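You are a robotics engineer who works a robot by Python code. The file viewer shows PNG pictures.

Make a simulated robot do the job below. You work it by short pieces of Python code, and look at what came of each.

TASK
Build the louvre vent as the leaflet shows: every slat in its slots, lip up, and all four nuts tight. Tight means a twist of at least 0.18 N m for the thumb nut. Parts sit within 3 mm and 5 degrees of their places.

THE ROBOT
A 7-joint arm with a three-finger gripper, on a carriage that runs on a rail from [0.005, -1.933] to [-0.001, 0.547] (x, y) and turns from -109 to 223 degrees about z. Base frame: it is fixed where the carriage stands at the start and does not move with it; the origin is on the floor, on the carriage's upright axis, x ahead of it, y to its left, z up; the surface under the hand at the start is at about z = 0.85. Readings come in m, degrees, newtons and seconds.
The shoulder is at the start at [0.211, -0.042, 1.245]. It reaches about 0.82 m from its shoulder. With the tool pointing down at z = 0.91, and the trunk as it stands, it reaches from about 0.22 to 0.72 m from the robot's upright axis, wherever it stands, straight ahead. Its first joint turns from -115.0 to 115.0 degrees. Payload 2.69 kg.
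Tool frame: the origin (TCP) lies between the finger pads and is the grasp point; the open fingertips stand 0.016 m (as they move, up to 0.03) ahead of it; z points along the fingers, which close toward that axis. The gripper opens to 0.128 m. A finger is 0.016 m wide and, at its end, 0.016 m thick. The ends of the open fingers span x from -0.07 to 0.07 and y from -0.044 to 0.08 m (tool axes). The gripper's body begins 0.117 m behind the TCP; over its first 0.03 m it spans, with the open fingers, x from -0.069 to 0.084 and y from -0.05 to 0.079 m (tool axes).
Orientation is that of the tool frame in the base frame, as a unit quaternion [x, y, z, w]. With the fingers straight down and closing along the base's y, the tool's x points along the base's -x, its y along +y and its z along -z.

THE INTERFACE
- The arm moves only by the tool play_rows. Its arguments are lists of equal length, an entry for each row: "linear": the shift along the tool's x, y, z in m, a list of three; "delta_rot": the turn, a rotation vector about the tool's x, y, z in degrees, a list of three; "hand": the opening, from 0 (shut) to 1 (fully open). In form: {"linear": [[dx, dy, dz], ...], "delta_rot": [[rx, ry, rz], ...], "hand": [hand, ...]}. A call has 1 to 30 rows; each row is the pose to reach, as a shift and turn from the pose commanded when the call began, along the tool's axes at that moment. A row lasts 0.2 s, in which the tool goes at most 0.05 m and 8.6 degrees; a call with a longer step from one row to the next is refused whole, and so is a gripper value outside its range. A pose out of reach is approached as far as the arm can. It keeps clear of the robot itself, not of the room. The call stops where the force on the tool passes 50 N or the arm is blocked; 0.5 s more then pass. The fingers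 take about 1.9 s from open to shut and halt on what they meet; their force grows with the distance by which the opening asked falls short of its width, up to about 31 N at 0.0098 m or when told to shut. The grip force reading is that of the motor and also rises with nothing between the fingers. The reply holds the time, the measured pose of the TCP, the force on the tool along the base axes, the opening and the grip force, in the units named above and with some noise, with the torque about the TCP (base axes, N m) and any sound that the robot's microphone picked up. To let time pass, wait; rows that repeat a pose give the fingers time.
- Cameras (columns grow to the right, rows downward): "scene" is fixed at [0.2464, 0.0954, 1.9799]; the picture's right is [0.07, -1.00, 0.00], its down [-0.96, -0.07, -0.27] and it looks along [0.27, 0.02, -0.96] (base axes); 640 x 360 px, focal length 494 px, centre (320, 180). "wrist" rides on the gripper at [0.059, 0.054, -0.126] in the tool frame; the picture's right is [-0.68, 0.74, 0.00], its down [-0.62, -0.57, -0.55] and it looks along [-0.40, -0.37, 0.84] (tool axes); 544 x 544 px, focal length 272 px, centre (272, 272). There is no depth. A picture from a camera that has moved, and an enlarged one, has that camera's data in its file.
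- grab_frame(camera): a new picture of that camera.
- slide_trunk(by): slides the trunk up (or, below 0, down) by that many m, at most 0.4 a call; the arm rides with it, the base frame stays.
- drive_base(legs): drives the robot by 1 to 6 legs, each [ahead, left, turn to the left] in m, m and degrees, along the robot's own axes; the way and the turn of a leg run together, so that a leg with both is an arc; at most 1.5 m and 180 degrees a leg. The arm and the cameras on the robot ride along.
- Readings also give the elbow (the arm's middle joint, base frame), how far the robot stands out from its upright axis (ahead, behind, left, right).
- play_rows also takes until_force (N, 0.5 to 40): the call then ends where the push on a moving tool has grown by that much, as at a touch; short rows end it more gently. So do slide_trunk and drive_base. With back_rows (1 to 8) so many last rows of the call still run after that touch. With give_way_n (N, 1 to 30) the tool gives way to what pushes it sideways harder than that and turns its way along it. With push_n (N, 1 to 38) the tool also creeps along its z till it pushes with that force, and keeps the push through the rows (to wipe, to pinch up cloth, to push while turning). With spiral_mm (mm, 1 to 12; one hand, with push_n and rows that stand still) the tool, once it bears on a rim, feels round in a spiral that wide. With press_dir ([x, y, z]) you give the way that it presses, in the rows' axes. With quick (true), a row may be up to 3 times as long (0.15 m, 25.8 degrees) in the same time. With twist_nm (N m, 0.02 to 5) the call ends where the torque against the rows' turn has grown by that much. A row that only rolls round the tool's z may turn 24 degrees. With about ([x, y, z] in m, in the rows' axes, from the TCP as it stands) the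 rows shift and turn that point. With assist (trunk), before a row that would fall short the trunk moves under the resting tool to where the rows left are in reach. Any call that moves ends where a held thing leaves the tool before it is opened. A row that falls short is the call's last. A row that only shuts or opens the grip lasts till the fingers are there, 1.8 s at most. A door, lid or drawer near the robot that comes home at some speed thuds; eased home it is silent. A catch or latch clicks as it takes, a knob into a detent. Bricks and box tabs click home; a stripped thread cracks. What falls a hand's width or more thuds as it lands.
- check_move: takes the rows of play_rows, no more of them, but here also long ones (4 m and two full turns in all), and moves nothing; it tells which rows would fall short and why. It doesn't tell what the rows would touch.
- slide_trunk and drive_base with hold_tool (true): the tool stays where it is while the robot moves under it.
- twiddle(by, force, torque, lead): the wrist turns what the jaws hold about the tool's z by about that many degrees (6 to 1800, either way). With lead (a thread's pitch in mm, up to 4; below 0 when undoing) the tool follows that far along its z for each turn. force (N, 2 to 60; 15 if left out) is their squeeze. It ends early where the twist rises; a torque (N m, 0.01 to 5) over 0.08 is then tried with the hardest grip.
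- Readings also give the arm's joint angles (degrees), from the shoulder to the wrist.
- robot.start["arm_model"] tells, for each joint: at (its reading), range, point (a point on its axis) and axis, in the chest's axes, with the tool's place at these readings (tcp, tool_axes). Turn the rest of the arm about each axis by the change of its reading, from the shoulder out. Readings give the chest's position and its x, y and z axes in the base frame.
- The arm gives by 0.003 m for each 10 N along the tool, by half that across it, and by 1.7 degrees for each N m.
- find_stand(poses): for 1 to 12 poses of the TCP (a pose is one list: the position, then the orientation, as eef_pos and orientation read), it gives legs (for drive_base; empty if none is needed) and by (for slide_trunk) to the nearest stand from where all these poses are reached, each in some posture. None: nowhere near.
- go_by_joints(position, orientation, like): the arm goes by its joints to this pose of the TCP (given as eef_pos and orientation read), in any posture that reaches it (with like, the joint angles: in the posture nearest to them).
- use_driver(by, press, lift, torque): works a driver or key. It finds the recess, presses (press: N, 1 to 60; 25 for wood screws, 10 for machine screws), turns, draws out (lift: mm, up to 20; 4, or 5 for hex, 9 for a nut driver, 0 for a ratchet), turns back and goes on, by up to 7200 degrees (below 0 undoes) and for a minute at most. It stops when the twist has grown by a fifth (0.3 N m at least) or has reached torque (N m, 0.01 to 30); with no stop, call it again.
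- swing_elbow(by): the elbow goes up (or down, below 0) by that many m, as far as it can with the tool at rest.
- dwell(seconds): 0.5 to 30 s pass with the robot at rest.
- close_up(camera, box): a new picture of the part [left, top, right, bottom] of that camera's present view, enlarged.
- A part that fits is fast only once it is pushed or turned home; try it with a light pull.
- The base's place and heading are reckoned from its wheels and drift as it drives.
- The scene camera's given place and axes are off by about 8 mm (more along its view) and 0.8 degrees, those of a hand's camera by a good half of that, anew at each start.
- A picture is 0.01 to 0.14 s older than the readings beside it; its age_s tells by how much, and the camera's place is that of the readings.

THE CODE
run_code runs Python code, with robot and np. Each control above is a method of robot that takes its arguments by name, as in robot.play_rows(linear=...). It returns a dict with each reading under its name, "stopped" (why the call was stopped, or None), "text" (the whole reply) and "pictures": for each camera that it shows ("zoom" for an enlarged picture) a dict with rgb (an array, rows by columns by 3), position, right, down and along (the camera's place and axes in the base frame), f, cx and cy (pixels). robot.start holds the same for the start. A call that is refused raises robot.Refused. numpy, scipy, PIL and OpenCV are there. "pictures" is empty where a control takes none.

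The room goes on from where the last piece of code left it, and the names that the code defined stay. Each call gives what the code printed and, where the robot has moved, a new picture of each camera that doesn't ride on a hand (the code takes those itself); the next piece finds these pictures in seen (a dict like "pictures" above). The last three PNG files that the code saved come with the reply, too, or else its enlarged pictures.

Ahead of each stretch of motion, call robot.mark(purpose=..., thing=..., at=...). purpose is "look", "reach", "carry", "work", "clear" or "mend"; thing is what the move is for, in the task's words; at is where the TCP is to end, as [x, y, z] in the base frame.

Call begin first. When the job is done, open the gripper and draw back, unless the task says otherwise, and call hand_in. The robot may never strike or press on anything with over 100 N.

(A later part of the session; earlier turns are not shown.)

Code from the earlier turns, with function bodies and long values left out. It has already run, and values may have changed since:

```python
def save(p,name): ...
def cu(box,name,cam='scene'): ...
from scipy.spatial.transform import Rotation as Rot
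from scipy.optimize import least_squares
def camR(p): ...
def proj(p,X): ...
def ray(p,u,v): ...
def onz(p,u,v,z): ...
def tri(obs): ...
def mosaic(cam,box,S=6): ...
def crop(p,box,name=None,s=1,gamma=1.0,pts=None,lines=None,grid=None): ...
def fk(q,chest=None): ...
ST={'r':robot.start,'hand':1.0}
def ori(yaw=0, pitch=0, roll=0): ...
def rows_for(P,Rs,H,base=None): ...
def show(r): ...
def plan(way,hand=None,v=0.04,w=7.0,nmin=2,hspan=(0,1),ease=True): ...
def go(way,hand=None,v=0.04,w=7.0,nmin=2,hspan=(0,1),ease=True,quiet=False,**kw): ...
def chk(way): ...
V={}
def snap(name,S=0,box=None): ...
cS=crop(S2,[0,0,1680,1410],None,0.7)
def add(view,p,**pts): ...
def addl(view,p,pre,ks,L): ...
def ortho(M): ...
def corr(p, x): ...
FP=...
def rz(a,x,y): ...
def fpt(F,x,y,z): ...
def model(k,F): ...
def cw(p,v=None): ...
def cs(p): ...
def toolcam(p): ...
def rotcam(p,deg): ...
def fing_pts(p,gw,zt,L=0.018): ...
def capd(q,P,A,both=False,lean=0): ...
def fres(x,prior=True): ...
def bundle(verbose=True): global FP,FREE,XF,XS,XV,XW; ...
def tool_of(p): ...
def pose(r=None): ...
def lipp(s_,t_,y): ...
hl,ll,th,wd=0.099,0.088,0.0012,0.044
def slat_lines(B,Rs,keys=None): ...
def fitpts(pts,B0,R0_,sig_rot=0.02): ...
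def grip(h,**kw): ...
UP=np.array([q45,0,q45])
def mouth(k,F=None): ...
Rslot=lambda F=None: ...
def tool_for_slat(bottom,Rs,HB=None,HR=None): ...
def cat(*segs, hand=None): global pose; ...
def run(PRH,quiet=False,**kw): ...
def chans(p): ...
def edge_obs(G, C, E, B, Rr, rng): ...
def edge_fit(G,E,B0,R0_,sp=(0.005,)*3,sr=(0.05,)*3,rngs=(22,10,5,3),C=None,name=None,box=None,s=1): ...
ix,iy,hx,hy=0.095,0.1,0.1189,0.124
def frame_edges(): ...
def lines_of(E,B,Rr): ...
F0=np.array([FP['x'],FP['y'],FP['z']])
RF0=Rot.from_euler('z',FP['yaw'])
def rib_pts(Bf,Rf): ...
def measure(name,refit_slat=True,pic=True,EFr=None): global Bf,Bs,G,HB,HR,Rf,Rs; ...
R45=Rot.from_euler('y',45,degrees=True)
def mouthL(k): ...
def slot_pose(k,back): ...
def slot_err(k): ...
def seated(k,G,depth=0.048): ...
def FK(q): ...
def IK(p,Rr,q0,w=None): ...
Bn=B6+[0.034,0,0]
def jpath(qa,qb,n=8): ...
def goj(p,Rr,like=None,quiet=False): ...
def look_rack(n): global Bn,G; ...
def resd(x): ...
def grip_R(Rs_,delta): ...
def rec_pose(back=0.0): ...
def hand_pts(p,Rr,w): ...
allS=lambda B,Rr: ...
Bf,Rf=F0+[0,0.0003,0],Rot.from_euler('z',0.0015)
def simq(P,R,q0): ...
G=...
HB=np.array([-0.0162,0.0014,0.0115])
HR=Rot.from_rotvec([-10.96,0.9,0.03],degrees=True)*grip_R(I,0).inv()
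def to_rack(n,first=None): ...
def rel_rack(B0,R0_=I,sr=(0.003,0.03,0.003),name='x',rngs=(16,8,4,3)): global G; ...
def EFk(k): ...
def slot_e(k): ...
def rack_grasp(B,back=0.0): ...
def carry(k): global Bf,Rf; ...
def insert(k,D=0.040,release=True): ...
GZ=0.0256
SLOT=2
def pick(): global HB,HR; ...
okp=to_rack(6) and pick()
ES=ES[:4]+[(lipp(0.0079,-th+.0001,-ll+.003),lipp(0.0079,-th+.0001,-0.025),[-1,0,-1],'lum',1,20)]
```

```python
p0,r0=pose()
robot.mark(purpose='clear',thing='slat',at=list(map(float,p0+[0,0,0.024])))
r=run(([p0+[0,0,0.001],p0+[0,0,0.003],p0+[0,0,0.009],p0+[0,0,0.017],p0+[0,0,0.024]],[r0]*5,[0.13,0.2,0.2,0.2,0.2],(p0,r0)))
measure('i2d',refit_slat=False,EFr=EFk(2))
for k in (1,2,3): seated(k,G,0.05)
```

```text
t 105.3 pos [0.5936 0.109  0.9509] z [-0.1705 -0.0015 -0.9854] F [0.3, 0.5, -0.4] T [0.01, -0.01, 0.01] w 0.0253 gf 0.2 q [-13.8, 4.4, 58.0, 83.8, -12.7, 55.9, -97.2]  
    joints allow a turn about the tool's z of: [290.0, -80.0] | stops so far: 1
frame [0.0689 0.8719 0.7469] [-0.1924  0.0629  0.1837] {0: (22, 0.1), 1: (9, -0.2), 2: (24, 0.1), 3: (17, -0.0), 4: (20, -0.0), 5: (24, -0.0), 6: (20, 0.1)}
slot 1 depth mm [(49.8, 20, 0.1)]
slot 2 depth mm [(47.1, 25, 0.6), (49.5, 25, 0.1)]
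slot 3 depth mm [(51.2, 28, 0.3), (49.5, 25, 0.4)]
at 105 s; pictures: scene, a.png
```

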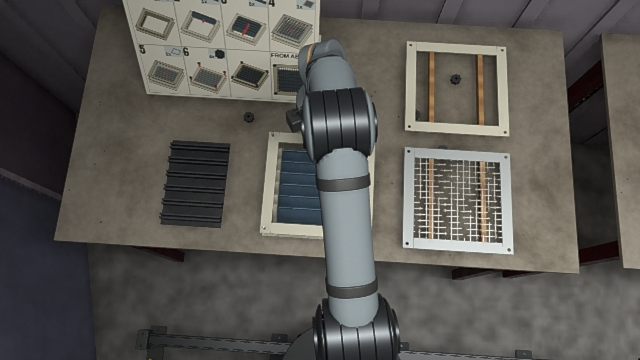

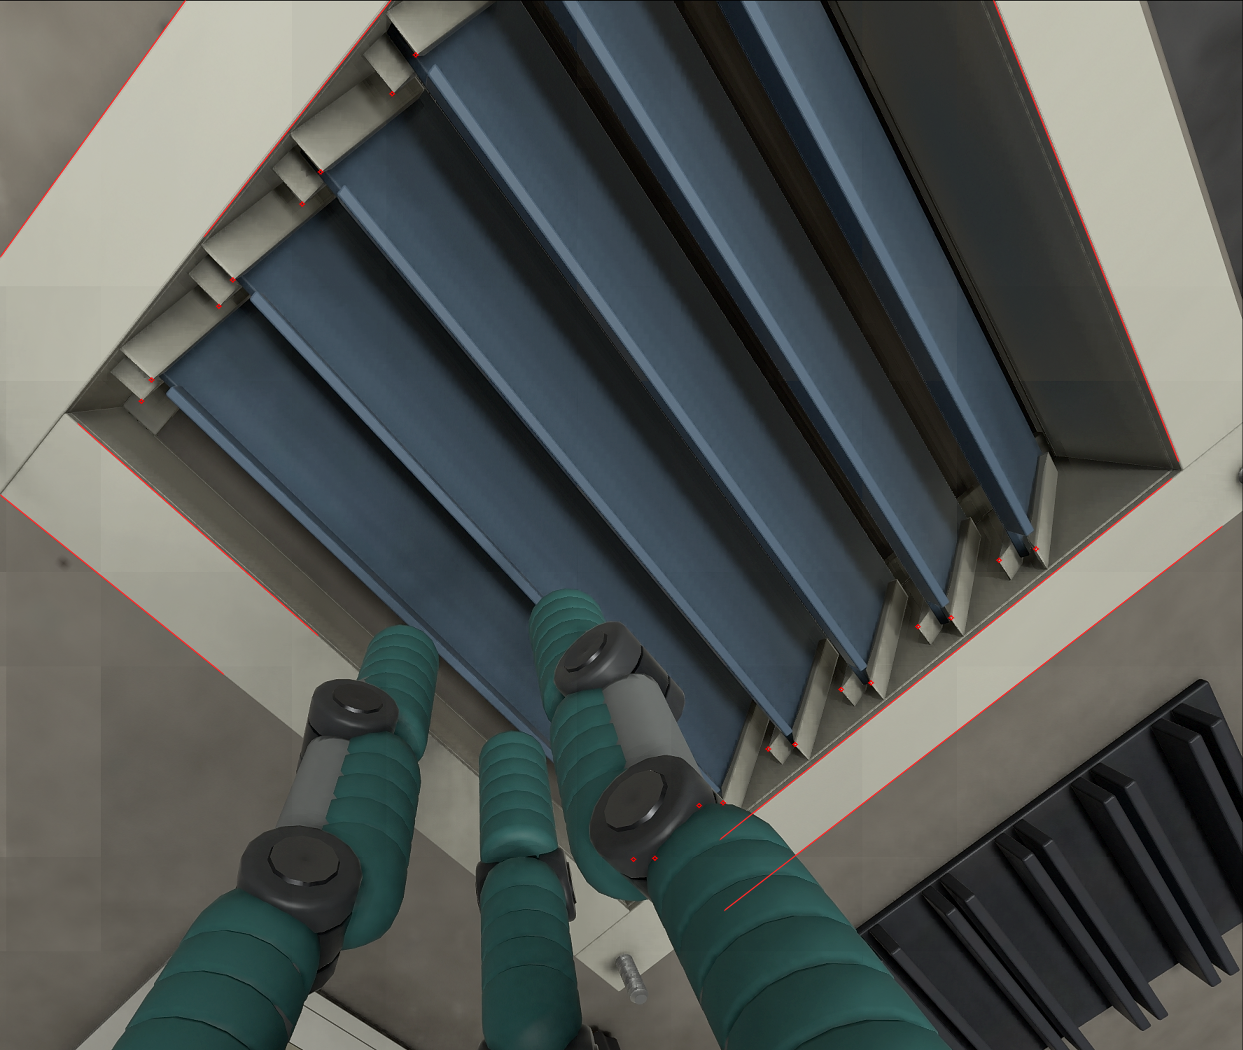

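```python
def fingfit(p,gw):
    q=toolcam(p); PP=fing_pts(p,gw,0.0245,0.014)
    for ang,P in zip((90,-30,210),PP):
        def res(x):
            A=np.array([x[0]*np.cos(np.radians(ang)),x[0]*np.sin(np.radians(ang)),x[1]])
            return np.r_[(capd(q,P[::2],A,lean=x[2])-0.00768)/0.0002,(x[1]-0.0245)/0.001]
        s=least_squares(res,[gw/2+0.008,0.0245,0],loss='cauchy',x_scale=0.001); print(ang,len(P),'r,z',s.x[:2]*1000,'nominal r',gw*500+8,'lean deg',np.degrees(s.x[2]).round(1))
fingfit(V['i6'],0.0134); fingfit(V['i2c'],0.0102); fingfit(V['i2d'],0.0253)
S6=mosaic('scene',[395,30,530,280]); 
crop(cs(S6),[0,1150,400,1450],'a.png',3,0.8)
crop(cw(V['w0'],'w0'),[380,30,720,330],'b.png',3,0.8)
crop(cw(V['w1'],'w1'),[0,0,400,300],'c.png',3,0.8);
```

```text
90 211 r,z [13.9989 23.7927] nominal r 14.7 lean deg 1.1
-30 200 r,z [13.9335 23.0002] nominal r 14.7 lean deg -1.6
210 339 r,z [13.3591 23.0114] nominal r 14.7 lean deg 2.0
90 215 r,z [12.4162 23.651 ] nominal r 13.100000000000001 lean deg -0.4
-30 237 r,z [12.4122 23.7095] nominal r 13.100000000000001 lean deg -2.1
210 195 r,z [12.1346 24.2466] nominal r 13.100000000000001 lean deg -0.3
90 226 r,z [20.6606 25.6364] nominal r 20.65 lean deg 0.4
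-30 251 r,z [20.6231 25.5146] nominal r 20.65 lean deg 0.7
210 319 r,z [20.9318 25.5067] nominal r 20.65 lean deg 5.5
at 105 s; pictures: a.png, b.png, c.png
```

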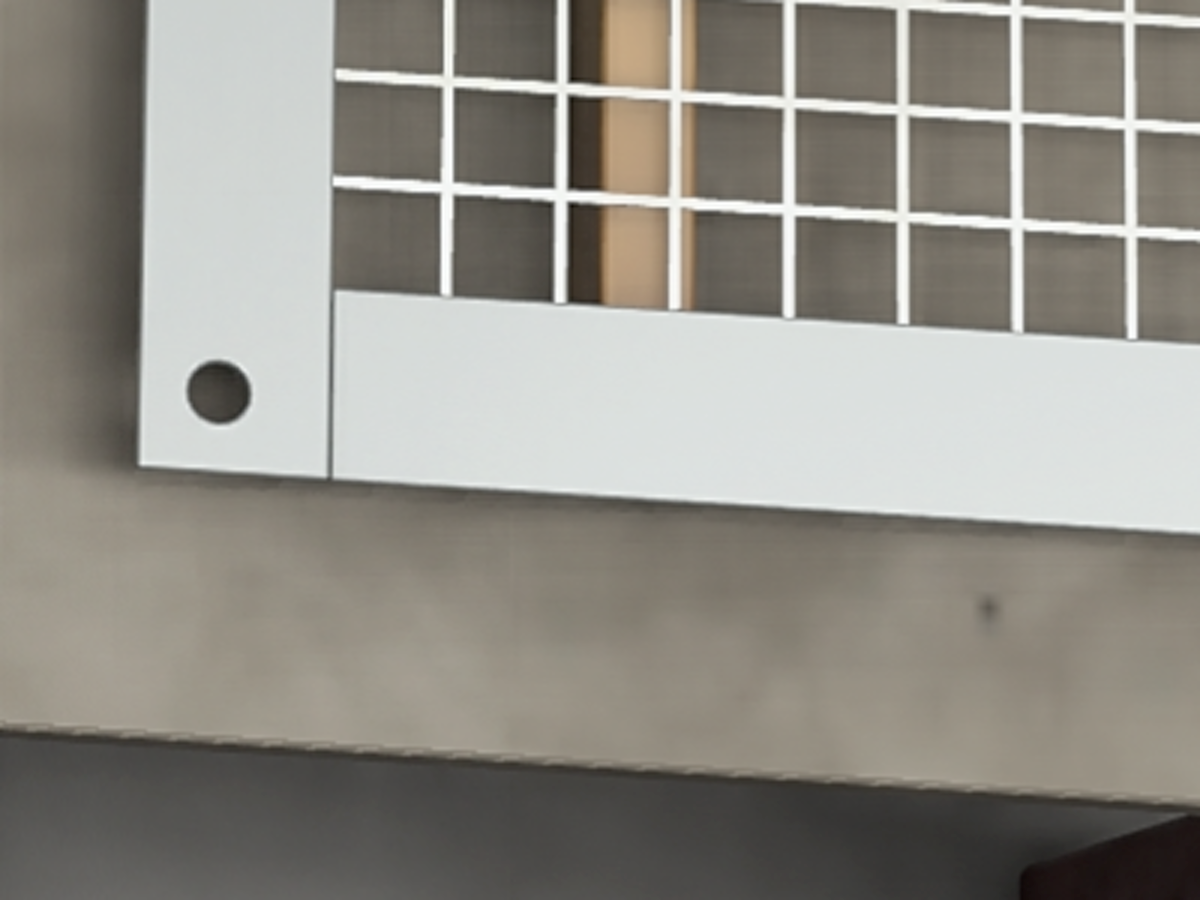

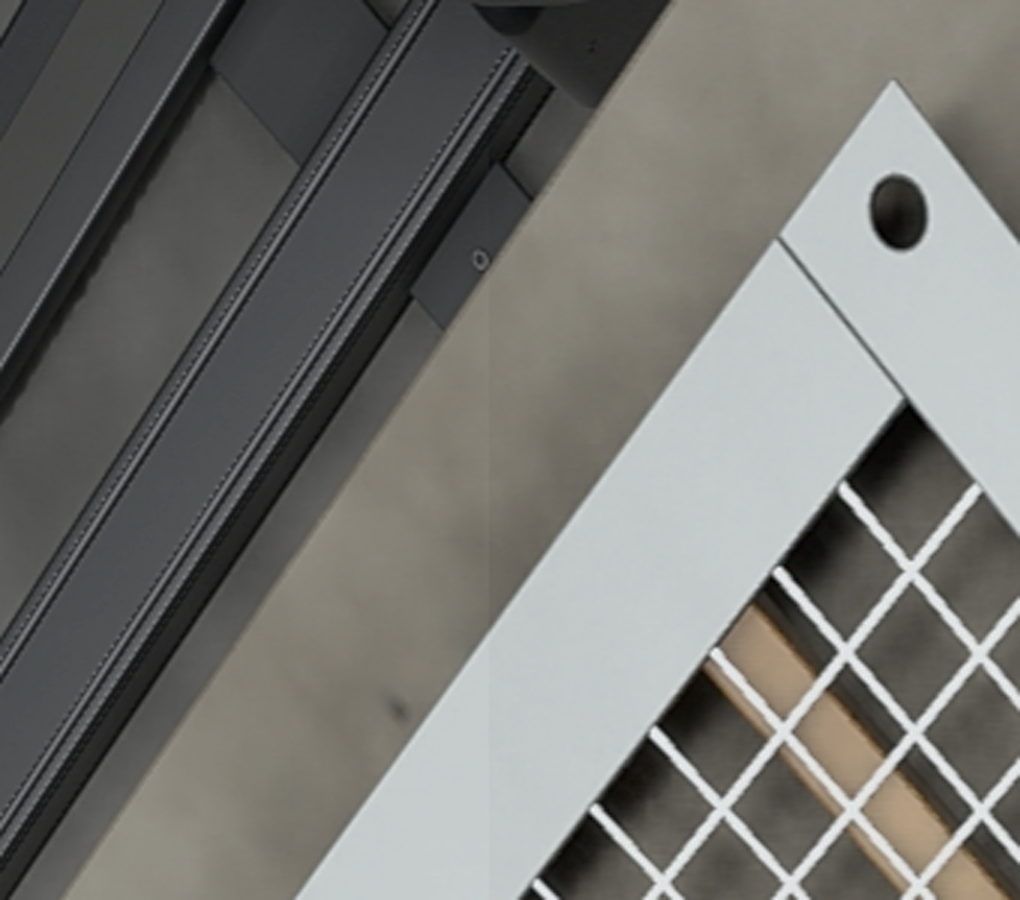

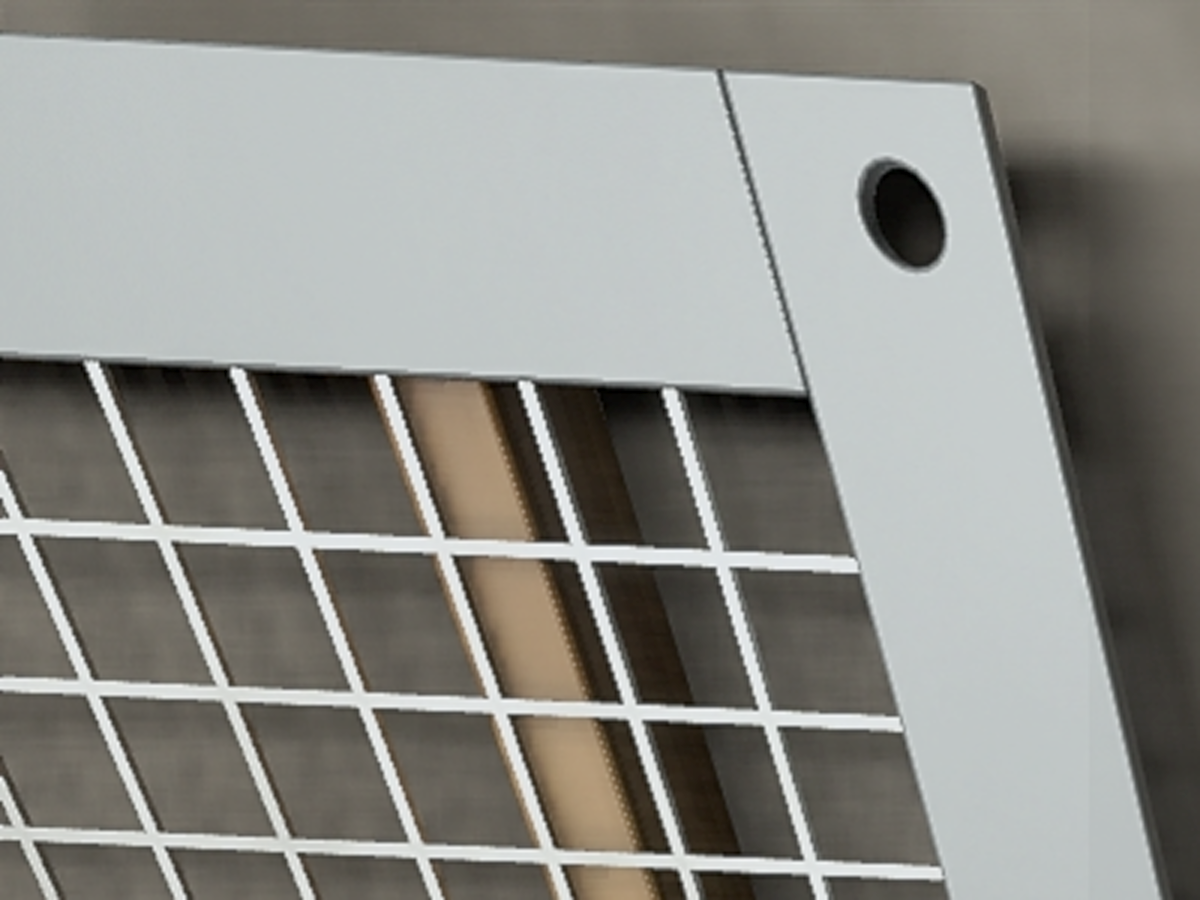

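```python
cc=cw(crop(V['w1'],[0,0,400,300],None,3),'w1')
def ony(p,u,v,y):
    d=ray(p,u,v); o=p['position']; return o+d*(y-o[1])/d[1]
def onx(p,u,v,x):
    d=ray(p,u,v); o=p['position']; return o+d*(x-o[0])/d[0]
A=onz(cc,973,82,0.872); print('mesh corner',A,ony(cc,987,90,A[1]))
A=onz(cc,1153,890,0.872); print(A,ony(cc,1168,890,A[1]))
for zb in (0.869,0.870):
    A=onz(cc,550,580,zb); print('batten',A,ony(cc,660,580,A[1]),onz(cc,447,580,zb))
sa=cs(crop(S6,[0,1150,400,1450],None,3)); print('edge',onz(sa,10,725,0.8495),onz(sa,1190,800,0.8495),'mesh corner',onz(sa,139,465,0.872))
CS=cs(cS)
for n,uv in dict(b1=(749,700),b1r=(772,700),b2=(965,700),b2r=(989,700),c1=(751,240),c1r=(774,240),c2=(956,240),c2r=(979,240)).items(): print(n,onz(CS,*uv,0.870))
print(ST['r']['text'])
```

```text
mesh corner [ 0.3898 -0.0893  0.872 ] [ 0.39   -0.0893  0.8693]
[ 0.4553 -0.0899  0.872 ] [ 0.4555 -0.0899  0.8682]
batten [ 0.43   -0.1475  0.869 ] [ 0.4295 -0.1475  0.849 ] [ 0.4304 -0.1583  0.869 ]
batten [ 0.43   -0.1468  0.87  ] [ 0.4295 -0.1468  0.85  ] [ 0.4304 -0.1577  0.87  ]
edge [ 0.3591 -0.0774  0.8495] [ 0.3593 -0.2262  0.8495] mesh corner [ 0.39   -0.0894  0.872 ]
b1 [ 0.5114 -0.1462  0.87  ]
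b1r [ 0.5122 -0.1588  0.87  ]
b2 [ 0.5191 -0.2648  0.87  ]
b2r [ 0.52  -0.278  0.87 ]
c1 [ 0.787  -0.1448  0.87  ]
c1r [ 0.7879 -0.1582  0.87  ]
c2 [ 0.7949 -0.2643  0.87  ]
c2r [ 0.7958 -0.2777  0.87  ]
time_s: 105.3
eef_pos: [0.5936, 0.109, 0.9509]
orientation: [0.705, -0.704, -0.06, 0.061]
ft_force: [0.3, 0.5, -0.4]
wrist_torque: [0.01, -0.01, 0.01]
grip_width: 0.0253
grasp_force: 0.2
joint angles: [-13.8, 4.4, 58.0, 83.8, -12.7, 55.9, -97.2]
elbow: [0.4701, 0.0807, 1.3888]
joints allow a turn about the tool's z of: [290.0, -80.0]
trunk travel left (down, up): [-0.884, 0.106]
robot x, y, heading: [0.0046, -0.0016, 0.1]
stands out: [0.693, 0.219, 0.757, 2.143]
chest position: [0.0002, -0.0006, 1.2666]
chest axes: [[1.0, 0.0, 0.0], [0.0, 1.0, 0.0], [0.0, 0.0, 1.0]]
stops so far: 1
at 105 s; pictures: none, as the robot has not moved
```

```python
def oriL(p):  # level hand, single finger on top, fingers dipping by p degrees
    return ori(-90,90-p)
print(oriL(8.5).as_matrix())
CH=np.array([0,-0.001,1.2666]); qn=np.array(ST['r']['joint angles'])
for dy in (0.30,0.33):
    for tgt in ([0.345,dy,0.93],[0.385,dy,0.873],[0.395,dy,0.95]):
        q,e=IK(np.array(tgt),oriL(8.5),[-41,-62,98,104,-103,85,-102]); print(dy,tgt,q.round(),round(e,3),FK(q)[2][[2,3,5]].round(3).tolist())
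q,e=IK(np.array([0.335,0.31,0.95]),oriL(8.5),[-41,-62,98,104,-103,85,-102])
jpath(qn,q)
print(robot.find_stand(poses=[[0.385,-0.213,0.873,*map(float,oriL(8.5).as_quat())]])['text'])
```

```text
[[ 0.      0.1478  0.989 ]
 [ 1.      0.     -0.    ]
 [-0.      0.989  -0.1478]]
0.3 [0.345, 0.3, 0.93] [-46. -72.  97. 109. -92.  84. -90.] 0.0 [[0.168, 0.113, 1.267], [0.036, 0.36, 1.197], [0.068, 0.3, 0.971]]
0.3 [0.385, 0.3, 0.873] [ -44.  -65.  108.   94. -102.   89.  -94.] 0.0 [[0.174, 0.107, 1.267], [0.089, 0.355, 1.143], [0.108, 0.3, 0.914]]
0.3 [0.395, 0.3, 0.95] [ -39.  -69.   93.  113. -104.   89.  -90.] 0.0 [[0.183, 0.097, 1.267], [0.096, 0.368, 1.216], [0.118, 0.3, 0.991]]
0.33 [0.345, 0.33, 0.93] [-47. -67.  96. 104. -95.  88. -97.] 0.0 [[0.166, 0.115, 1.267], [0.049, 0.371, 1.203], [0.068, 0.33, 0.971]]
0.33 [0.385, 0.33, 0.873] [ -45.  -61.  107.   90. -105.   92. -101.] 0.0 [[0.171, 0.11, 1.267], [0.098, 0.363, 1.148], [0.108, 0.33, 0.914]]
0.33 [0.395, 0.33, 0.95] [ -40.  -65.   92.  108. -106.   92.  -97.] 0.0 [[0.181, 0.1, 1.267], [0.106, 0.376, 1.222], [0.118, 0.33, 0.991]]
0.0 [0.5929 0.1074 0.9516] [-0.1702  0.0002 -0.9854] wrist [0.6405 0.1074 1.2275] elbow [0.4711 0.0793 1.389 ]
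0.12 [0.516  0.1515 0.924 ] [-0.2816 -0.2156 -0.935 ] wrist [0.5948 0.2119 1.1858] elbow [0.4583 0.1537 1.3689]
0.25 [0.4513 0.1685 0.9099] [-0.2657 -0.4619 -0.8462] wrist [0.5257 0.2979 1.1469] elbow [0.4276 0.2246 1.3483]
0.38 [0.4071 0.1709 0.907 ] [-0.1196 -0.6741 -0.7289] wrist [0.4405 0.3597 1.1111] elbow [0.3806 0.287  1.3272]
0.5 [0.384  0.1726 0.9123] [ 0.1286 -0.7933 -0.595 ] wrist [0.3479 0.3947 1.0789] elbow [0.3199 0.3369 1.3057]
0.62 [0.3758 0.1847 0.9225] [ 0.4259 -0.7804 -0.4578] wrist [0.2565 0.4032 1.0507] elbow [0.2495 0.3708 1.284 ]
0.75 [0.3721 0.2131 0.9341] [ 0.7072 -0.6252 -0.3301] wrist [0.1741 0.3881 1.0266] elbow [0.174  0.3867 1.2623]
0.88 [0.3615 0.2571 0.9441] [ 0.9099 -0.3493 -0.2237] wrist [0.1067 0.3548 1.0068] elbow [0.0986 0.384  1.2405]
1.0 [0.335 0.31  0.95 ] [ 0.989  -0.     -0.1478] wrist [0.0581 0.31   0.9914] elbow [0.0282 0.3637 1.2189]
legs: []
by: 0.0
at 105 s; pictures: scene
```

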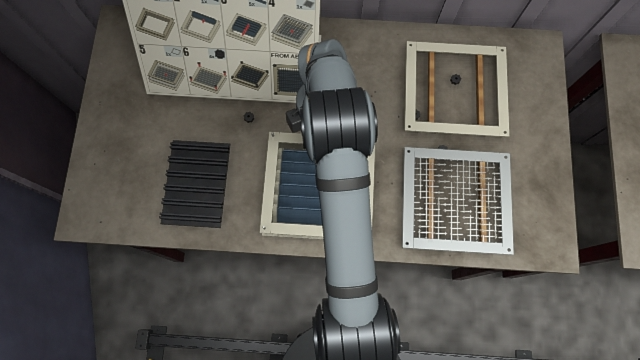

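```python
p0,r0=pose()
robot.mark(purpose='reach',thing='mesh',at=[0.385,-0.213,0.873])
r=go([(np.array([0.555,0.13,1.015]),ori(85,-8))],hand=0.17,v=0.03)
r=robot.drive_base(legs=[[0,-0.52,0]]); ST['r']=r; show(r); print(r['robot x, y, heading'],r['chest position'],r['chest axes'])
p=snap('m0',3); G=cw(p)
def plate_lines(c,Rr):
    L=[[[-hx,-hy,0],[hx,-hy,0],[hx,hy,0],[-hx,hy,0],[-hx,-hy,0]],[[-ix,-iy,0],[ix,-iy,0],[ix,iy,0],[-ix,iy,0],[-ix,-iy,0]]]
    t=np.linspace(0,2*np.pi,17)
    for a_ in (1,-1):
        for b_ in (1,-1): L.append(np.c_[a_*0.109+0.004*np.cos(t),b_*0.114+0.004*np.sin(t),0*t])
    return [np.array(c)+Rr.apply(np.array(l,float)) for l in L]
M0=np.array([FP['mx'],FP['my'],FP['mz']]); RM0=Rot.from_euler('z',FP['myaw']); C0=np.array([FP['cx'],FP['cy'],FP['cz']]); RC0=Rot.from_euler('z',FP['cyaw'])
crop(G,[0,0,1632,1632],'a.png',0.75,0.8,lines=plate_lines(M0,RM0)+plate_lines(C0,RC0));
```

```text
t 106.7 pos [0.5565 0.1306 1.0135] z [-0.137   0.0015 -0.9906] F [0.9, 1.1, -0.3] T [-0.03, -0.05, 0.02] w 0.0219 gf 0.1 q [-17.1, 4.7, 43.0, 98.7, -11.8, 53.7, -88.7]  
    joints allow a turn about the tool's z of: [280.0, -90.0] | stops so far: 1
t 110.1 pos [ 0.5588 -0.3886  1.0151] z [-0.1369  0.0014 -0.9906] F [-0.7, 0.7, -0.9] T [0.02, 0.0, 0.01] w 0.0219 gf 0.0 q [-17.1, 4.7, 43.0, 98.7, -11.8, 53.7, -88.8]  
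    stops so far: 1
[0.0045, -0.5236, 0.2] [0.002, -0.5196, 1.2662] [[1.0, 0.0007, 0.0001], [-0.0007, 1.0, 0.0003], [-0.0001, -0.0003, 1.0]]
at 110 s; pictures: scene, a.png
```

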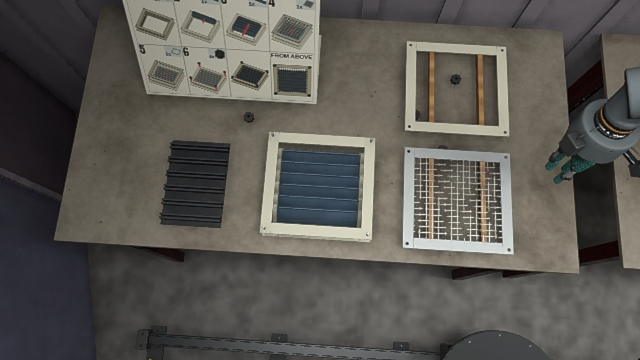

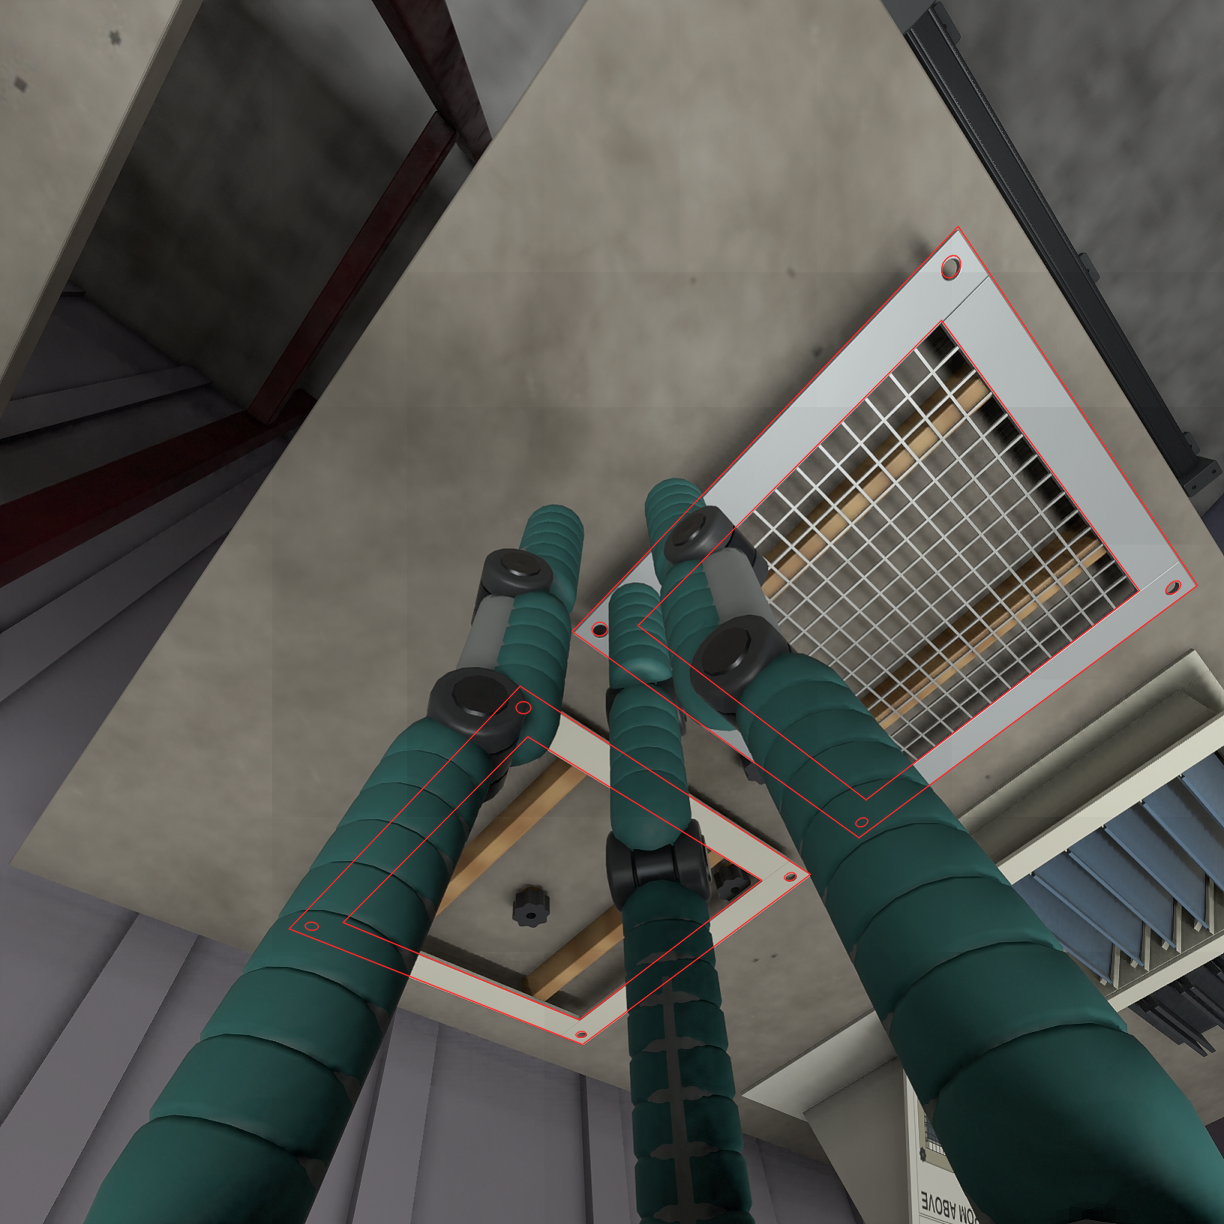

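```python
S7=mosaic('scene',[250,122,390,250]); crop(cs(S7),[0,0,840,768],'b.png',1.2,0.8,lines=plate_lines(F0,RF0))
CH=np.array(ST['r']['chest position']); qn=np.array(ST['r']['joint angles'])
tgt=np.array([0.345,-0.213,0.915]); q,e=IK(tgt,oriL(10),[-44,-68,98,104,-97,85,-94]); print(q,e)
lowest=[]
for t in np.linspace(0,1,13):
    a_,b_,_=FK(qn+(q-qn)*t); hp=hand_pts(a_,b_,0.022); k=hp[:,0]+hp[:,3]>0.359
    lowest.append((hp[k,2]-hp[k,3]).min())
print(np.round(lowest,3))
if min(lowest)>0.885:
    r=goj(tgt,oriL(10),q)
    p=snap('m1',4); G=cw(p); print(p['tool'][0])
    crop(G,[0,0,2176,2176],'a.png',0.6,0.8,lines=plate_lines(M0,RM0));
```

```text
[-46.5514 -71.0688  98.0891 105.7612 -92.1021  82.8511 -91.3968] 3.0799868635522304e-05
[0.981 0.952 0.931 0.915 0.904 0.898 0.896 0.895 0.896 0.897 0.898 0.897 0.893]
t 113.0 pos [ 0.3443 -0.2132  0.9139] z [ 0.9845 -0.0043 -0.1753] F [-1.3, 0.2, 0.6] T [0.03, 0.0, 0.01] w 0.0219 gf 0.1 q [-49.2, -67.8, 101.2, 103.2, -92.7, 82.9, -91.0]  
    stops so far: 1
[ 0.3436 -0.2141  0.9142]
at 113 s; pictures: scene, b.png, a.png
```

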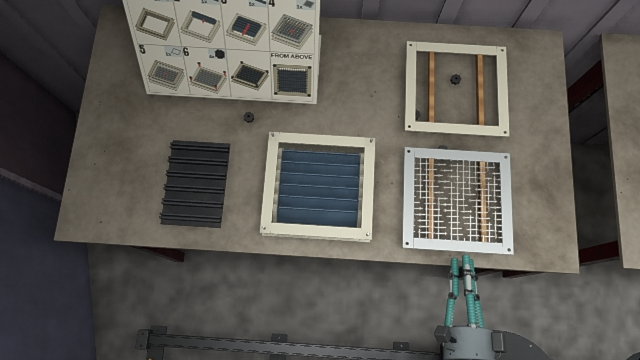

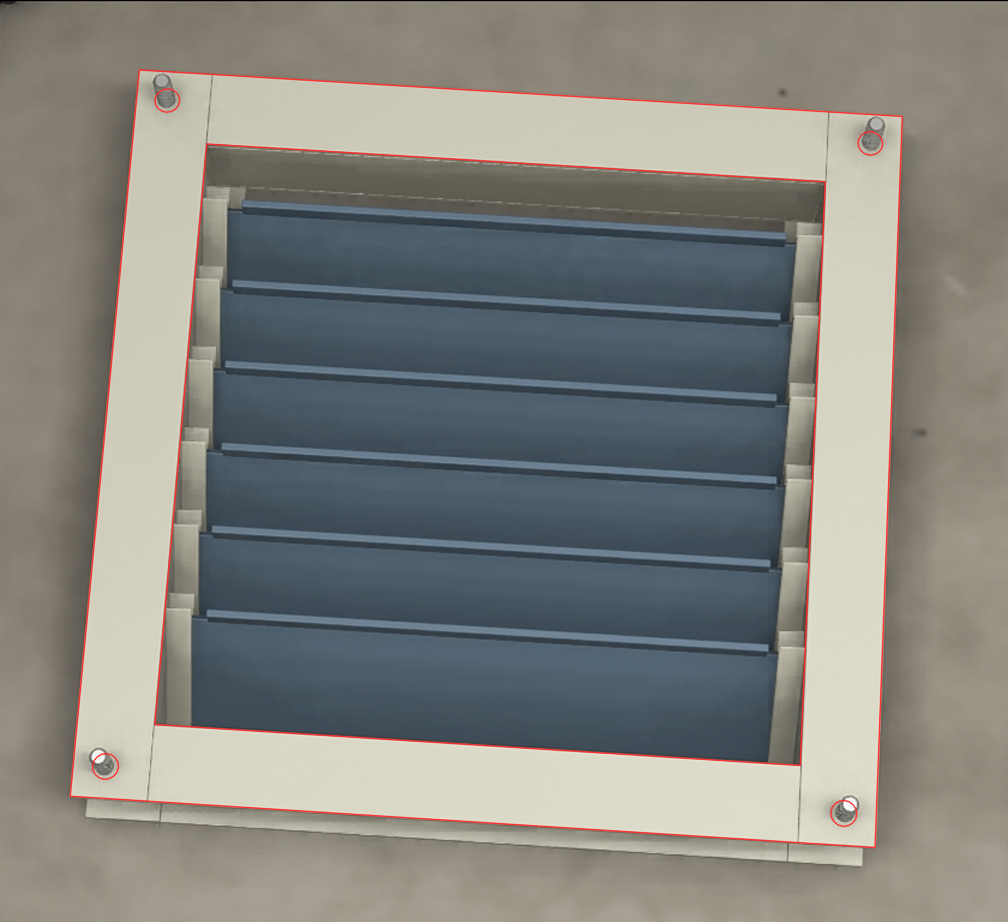

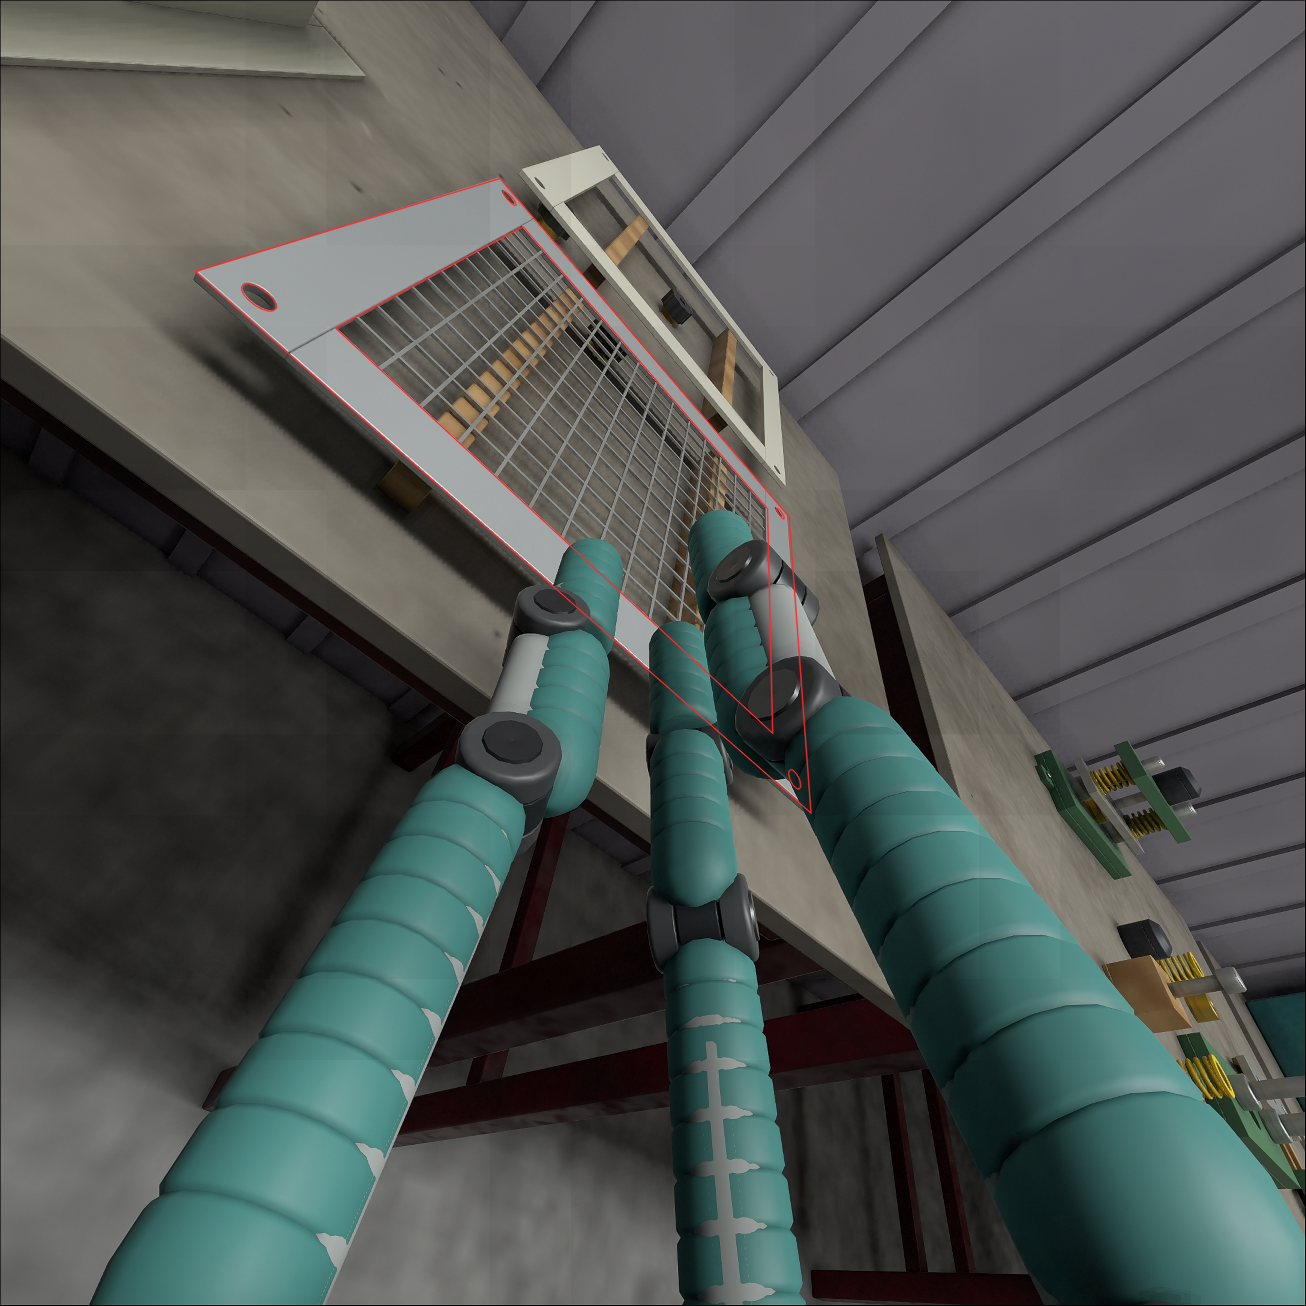

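```python
EM=[([-hx+.003,hy,0],[hx-.003,hy,0],[0,-1,0],'lum',1,40),([-ix+.002,iy,0],[ix-.003,iy,0],[0,1,0],'lum',1,40),
    ([-hx,hy-.003,0],[-hx,-hy,0],[1,0,0],'lum',1,60),([-ix,iy-.002,0],[-ix,0.02,0],[-1,0,0],'lum',1,30),
    ([hx,hy-.003,0],[hx,-hy+.003,0],[-1,0,0],'lum',1,40)]
def fit_plate(G,c0,R0_,E=None,sr=(0.004,)*3,rngs=(10,6,4,3),sp=(0.005,)*3):
    B_,R_,info,sd=edge_fit(G,E or EM,np.array(c0),R0_,sr=sr,rngs=rngs,sp=sp); print('plate',B_,R_.as_rotvec(degrees=True),info,(sd*1000).round(2)); return B_,R_
Mc,MR=fit_plate(G,M0,RM0)
def mesh_grasp(depth,h=0.0097,p=8.5):
    Rg=MR*oriL(p); sph=Mc+MR.apply([-hx+depth,0,-0.0228+h]); return sph-Rg.apply([0,-0.00945,0.0248]),Rg
pre=mesh_grasp(-0.014,0.0105); print(pre[0])
r=go([pre],v=0.012,w=2)
p=snap('m2',4); G=cw(p); Mc,MR=fit_plate(G,M0,RM0); tp,tR=p['tool']
print('pair centre in mesh axes',MR.inv().apply(tp+tR.apply([[0.0164,-0.00945,0.0248],[-0.0164,-0.00945,0.0248]])-Mc)+[hx,0,0.0228],(MR.inv()*tR).as_matrix()[:,2])
crop(G,[300,100,1700,1500],'a.png',0.9,0.8,lines=plate_lines(Mc,MR));
```

```text
plate [ 0.511  -0.2123  0.8711] [ 0.0639 -0.1147  0.2475] {0: (40, -0.1), 1: (39, -0.1), 2: (30, 0.3), 3: (30, 1.0), 4: (40, -0.1)} [0.2  0.05 0.1  0.35 0.42 0.29]
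[ 0.355  -0.213   0.8715]
t 114.4 pos [ 0.3573 -0.2129  0.8734] z [ 0.9892  0.0073 -0.1466] F [0.1, 0.6, 0.1] T [0.04, 0.0, 0.01] w 0.0219 gf 0.0 q [-50.3, -63.9, 111.5, 90.2, -96.3, 87.6, -94.7]  
    joints allow a turn about the tool's z of: [160.0, -80.0] | stops so far: 1
plate [ 0.5095 -0.2135  0.871 ] [-0.0254 -0.0071  0.2433] {0: (40, -0.1), 1: (40, -0.1), 2: (30, 0.3), 3: (30, 1.5), 4: (40, -0.0)} [0.21 0.05 0.07 0.3  0.32 0.34]
pair centre in mesh axes [[-0.0127  0.0165  0.0102]
 [-0.0126 -0.0163  0.0101]] [ 0.9894  0.0033 -0.1454]
at 114 s; pictures: scene, a.png
```

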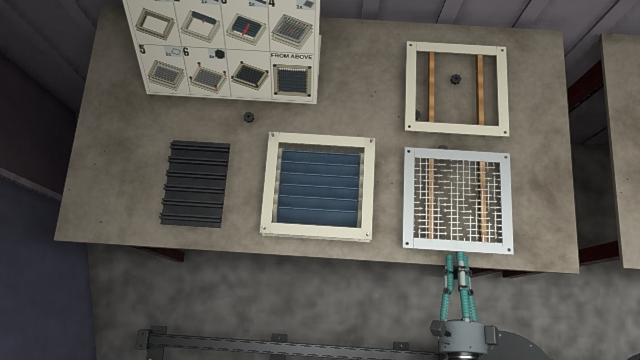

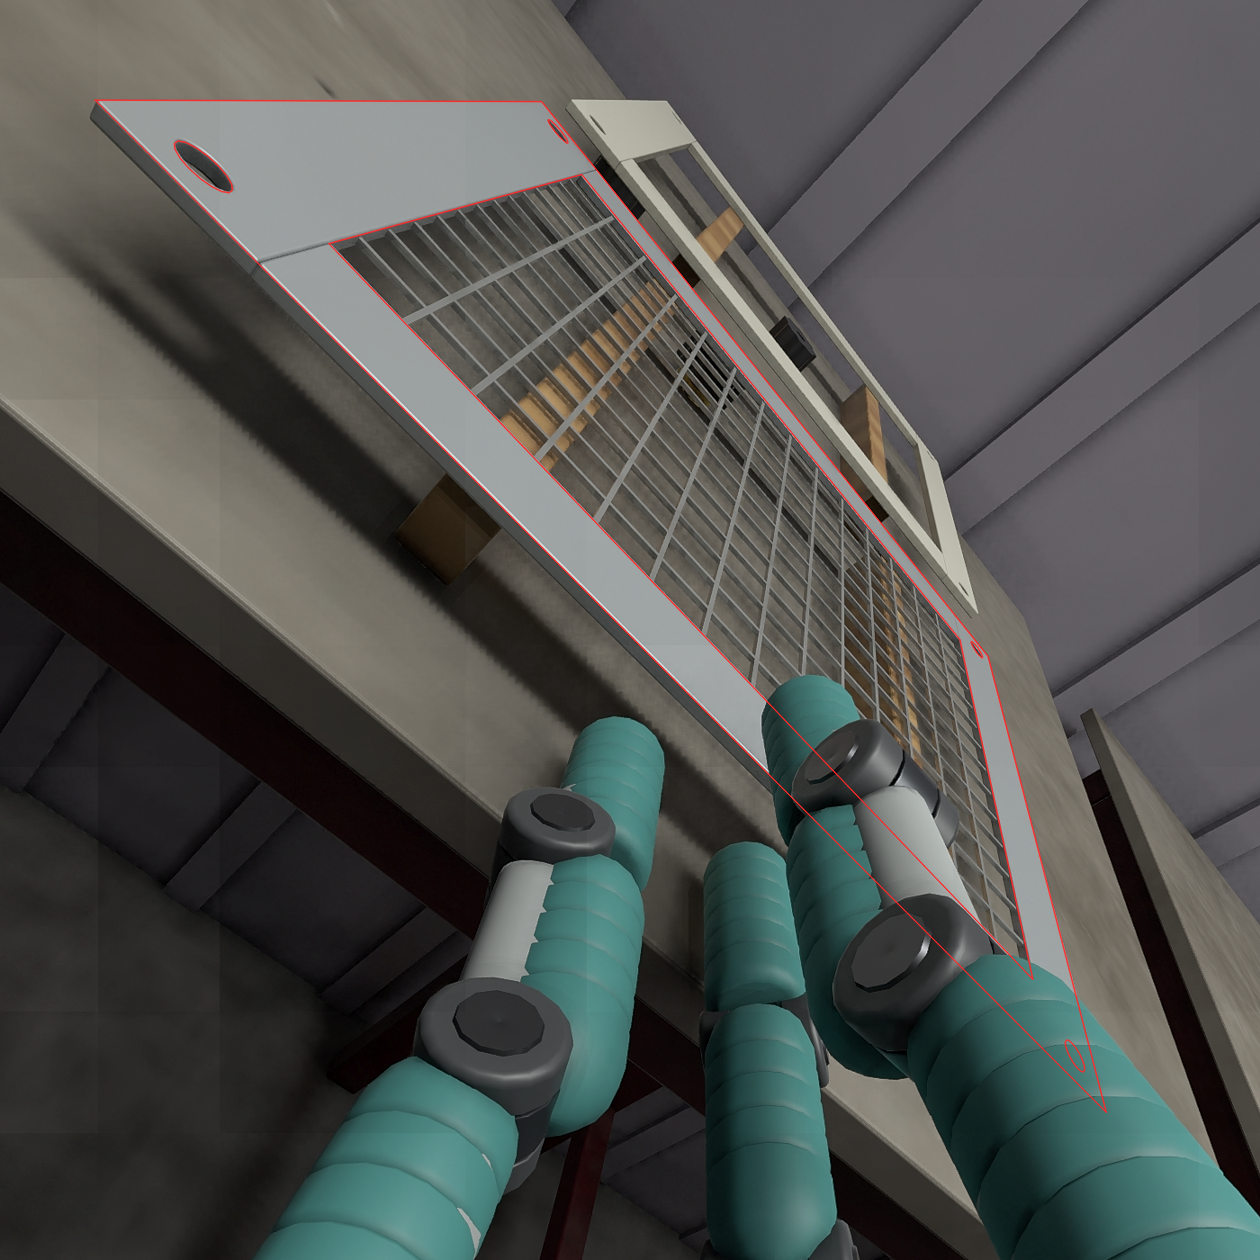

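```python
r=go([mesh_grasp(0.0175,0.0099)],v=0.005,w=2,ease=False,until_force=3)
p=snap('m3',4); G=cw(p); Mc2,MR2=fit_plate(G,M0,RM0,sr=(0.01,)*3); tp,tR=p['tool']
print('pair centre in mesh axes',MR2.inv().apply(tp+tR.apply([[0.0164,-0.00945,0.0248],[-0.0164,-0.00945,0.0248]])-Mc2)+[hx,0,0.0228],(MR2.inv()*tR).as_matrix()[:,2])
crop(G,[300,100,1700,1500],'a.png',0.9,0.8,lines=plate_lines(Mc2,MR2));
```

```text
t 116.2 pos [ 0.3865 -0.2114  0.8721] z [ 0.9893  0.0101 -0.1456] F [-0.4, 0.1, 0.0] T [0.01, 0.0, -0.02] w 0.0219 gf 0.2 q [-45.5, -62.2, 111.3, 90.1, -103.7, 90.5, -95.5]  
    joints allow a turn about the tool's z of: [160.0, -80.0] | stops so far: 1
plate [ 0.5105 -0.212   0.8723] [ 0.0246 -0.0734  0.2999] {0: (40, -0.1), 1: (40, -0.1), 2: (20, 2.0), 3: (30, 0.1), 4: (40, -0.0)} [0.16 0.04 0.07 0.32 0.32 0.33]
pair centre in mesh axes [[ 0.0172  0.0174  0.0102]
 [ 0.0173 -0.0154  0.0101]] [ 0.989   0.0035 -0.1477]
at 116 s; pictures: scene, a.png
```

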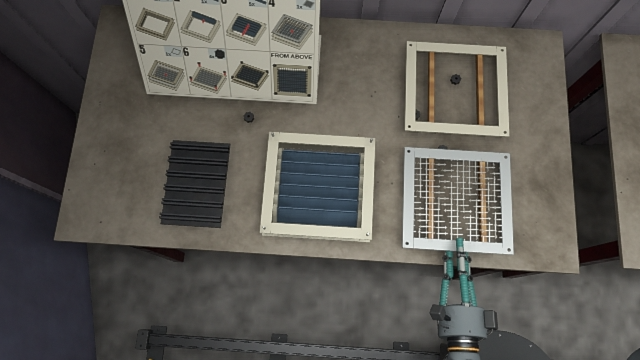

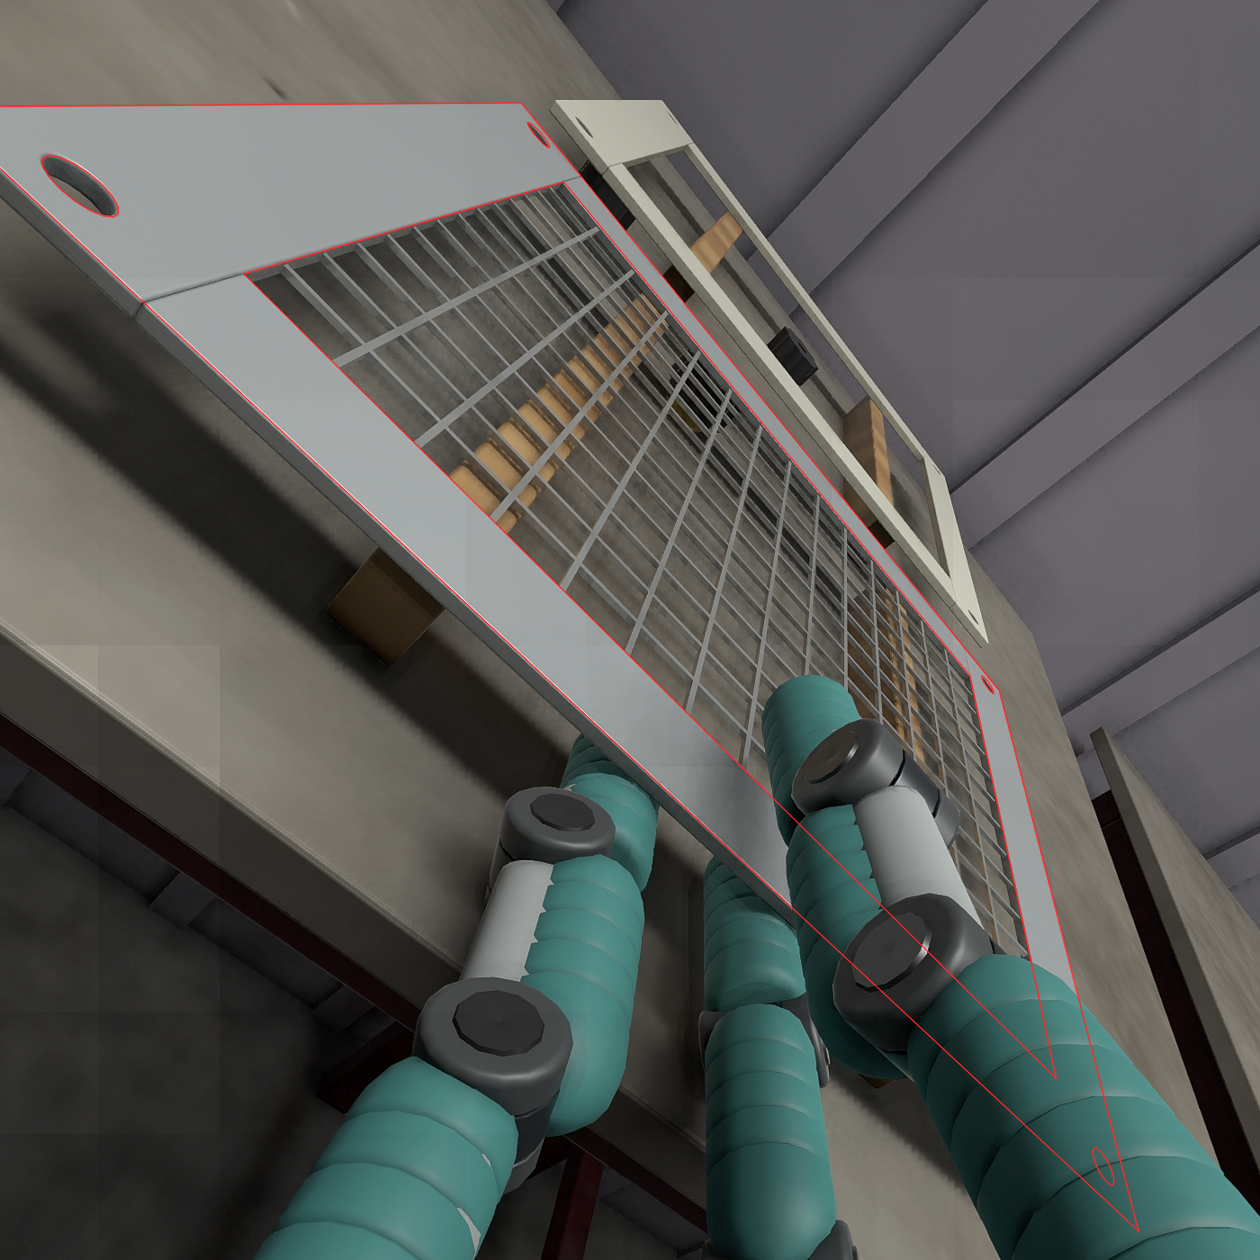

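```python
r=grip(0.0)
p0,r0=pose(); piv=np.array([0,0.003,0.008]); P0=p0+r0.apply(piv)
robot.mark(purpose='carry',thing='mesh',at=[0.393,0.108,0.912])
def about(Pw,Rn,piv): return (np.array(Pw)-Rn.apply(piv),Rn)
way=[about(P0+[0,0,0.006],MR*oriL(4),piv),about(P0+[0,0,0.014],MR*oriL(0.5),piv),about(P0+[0,0,0.035],MR*oriL(-0.5),piv)]
if 0.006<r['grip_width']<0.016:
    r=go(way,v=0.007,w=2)
p=snap('m4',4); G=cw(p); tp,tR=p['tool']
MHR=oriL(0).inv(); MHB=np.array([-0.001,0.0045,0.0065+hx])
Mc,MR_=fit_plate(G,tp+tR.apply(MHB),tR*MHR,sr=(0.05,)*3,rngs=(25,12,6,3))
print('in hand',tR.inv().apply(Mc-tp),((tR.inv()*MR_)*oriL(0)).as_rotvec(degrees=True))
crop(G,[0,0,1800,1600],'a.png',0.7,0.8,lines=plate_lines(Mc,MR_));
```

```text
t 117.2 pos [ 0.3868 -0.2126  0.8741] z [ 0.9931  0.0073 -0.1168] F [1.1, 0.4, 2.6] T [-0.1, -0.9, 0.01] w 0.0121 gf 31.1 q [-46.1, -61.7, 112.7, 88.4, -103.7, 92.6, -96.9]  
    mean force: [0.45, 0.14, 0.61] | joints allow a turn about the tool's z of: [160.0, -80.0] | stops so far: 1
t 119.1 pos [ 0.3885 -0.2112  0.9067] z [ 0.9996  0.004  -0.028 ] F [-0.1, 0.6, -2.6] T [0.01, 0.27, -0.01] w 0.009 gf 30.3 q [-46.4, -61.2, 111.3, 90.2, -104.6, 98.9, -99.7]  
    joints allow a turn about the tool's z of: [170.0, -70.0] | stops so far: 1
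plate [ 0.5101 -0.2144  0.9053] [0.4066 2.2223 1.5364] {0: (40, -0.1), 1: (40, -0.0), 2: (27, 2.5), 3: (30, 0.2), 4: (34, 0.0)} [0.21 0.04 0.06 0.33 0.26 0.35]
in hand [-0.0026  0.0031  0.1227] [0.6574 1.2823 0.4229]
at 119 s; pictures: scene, a.png
```

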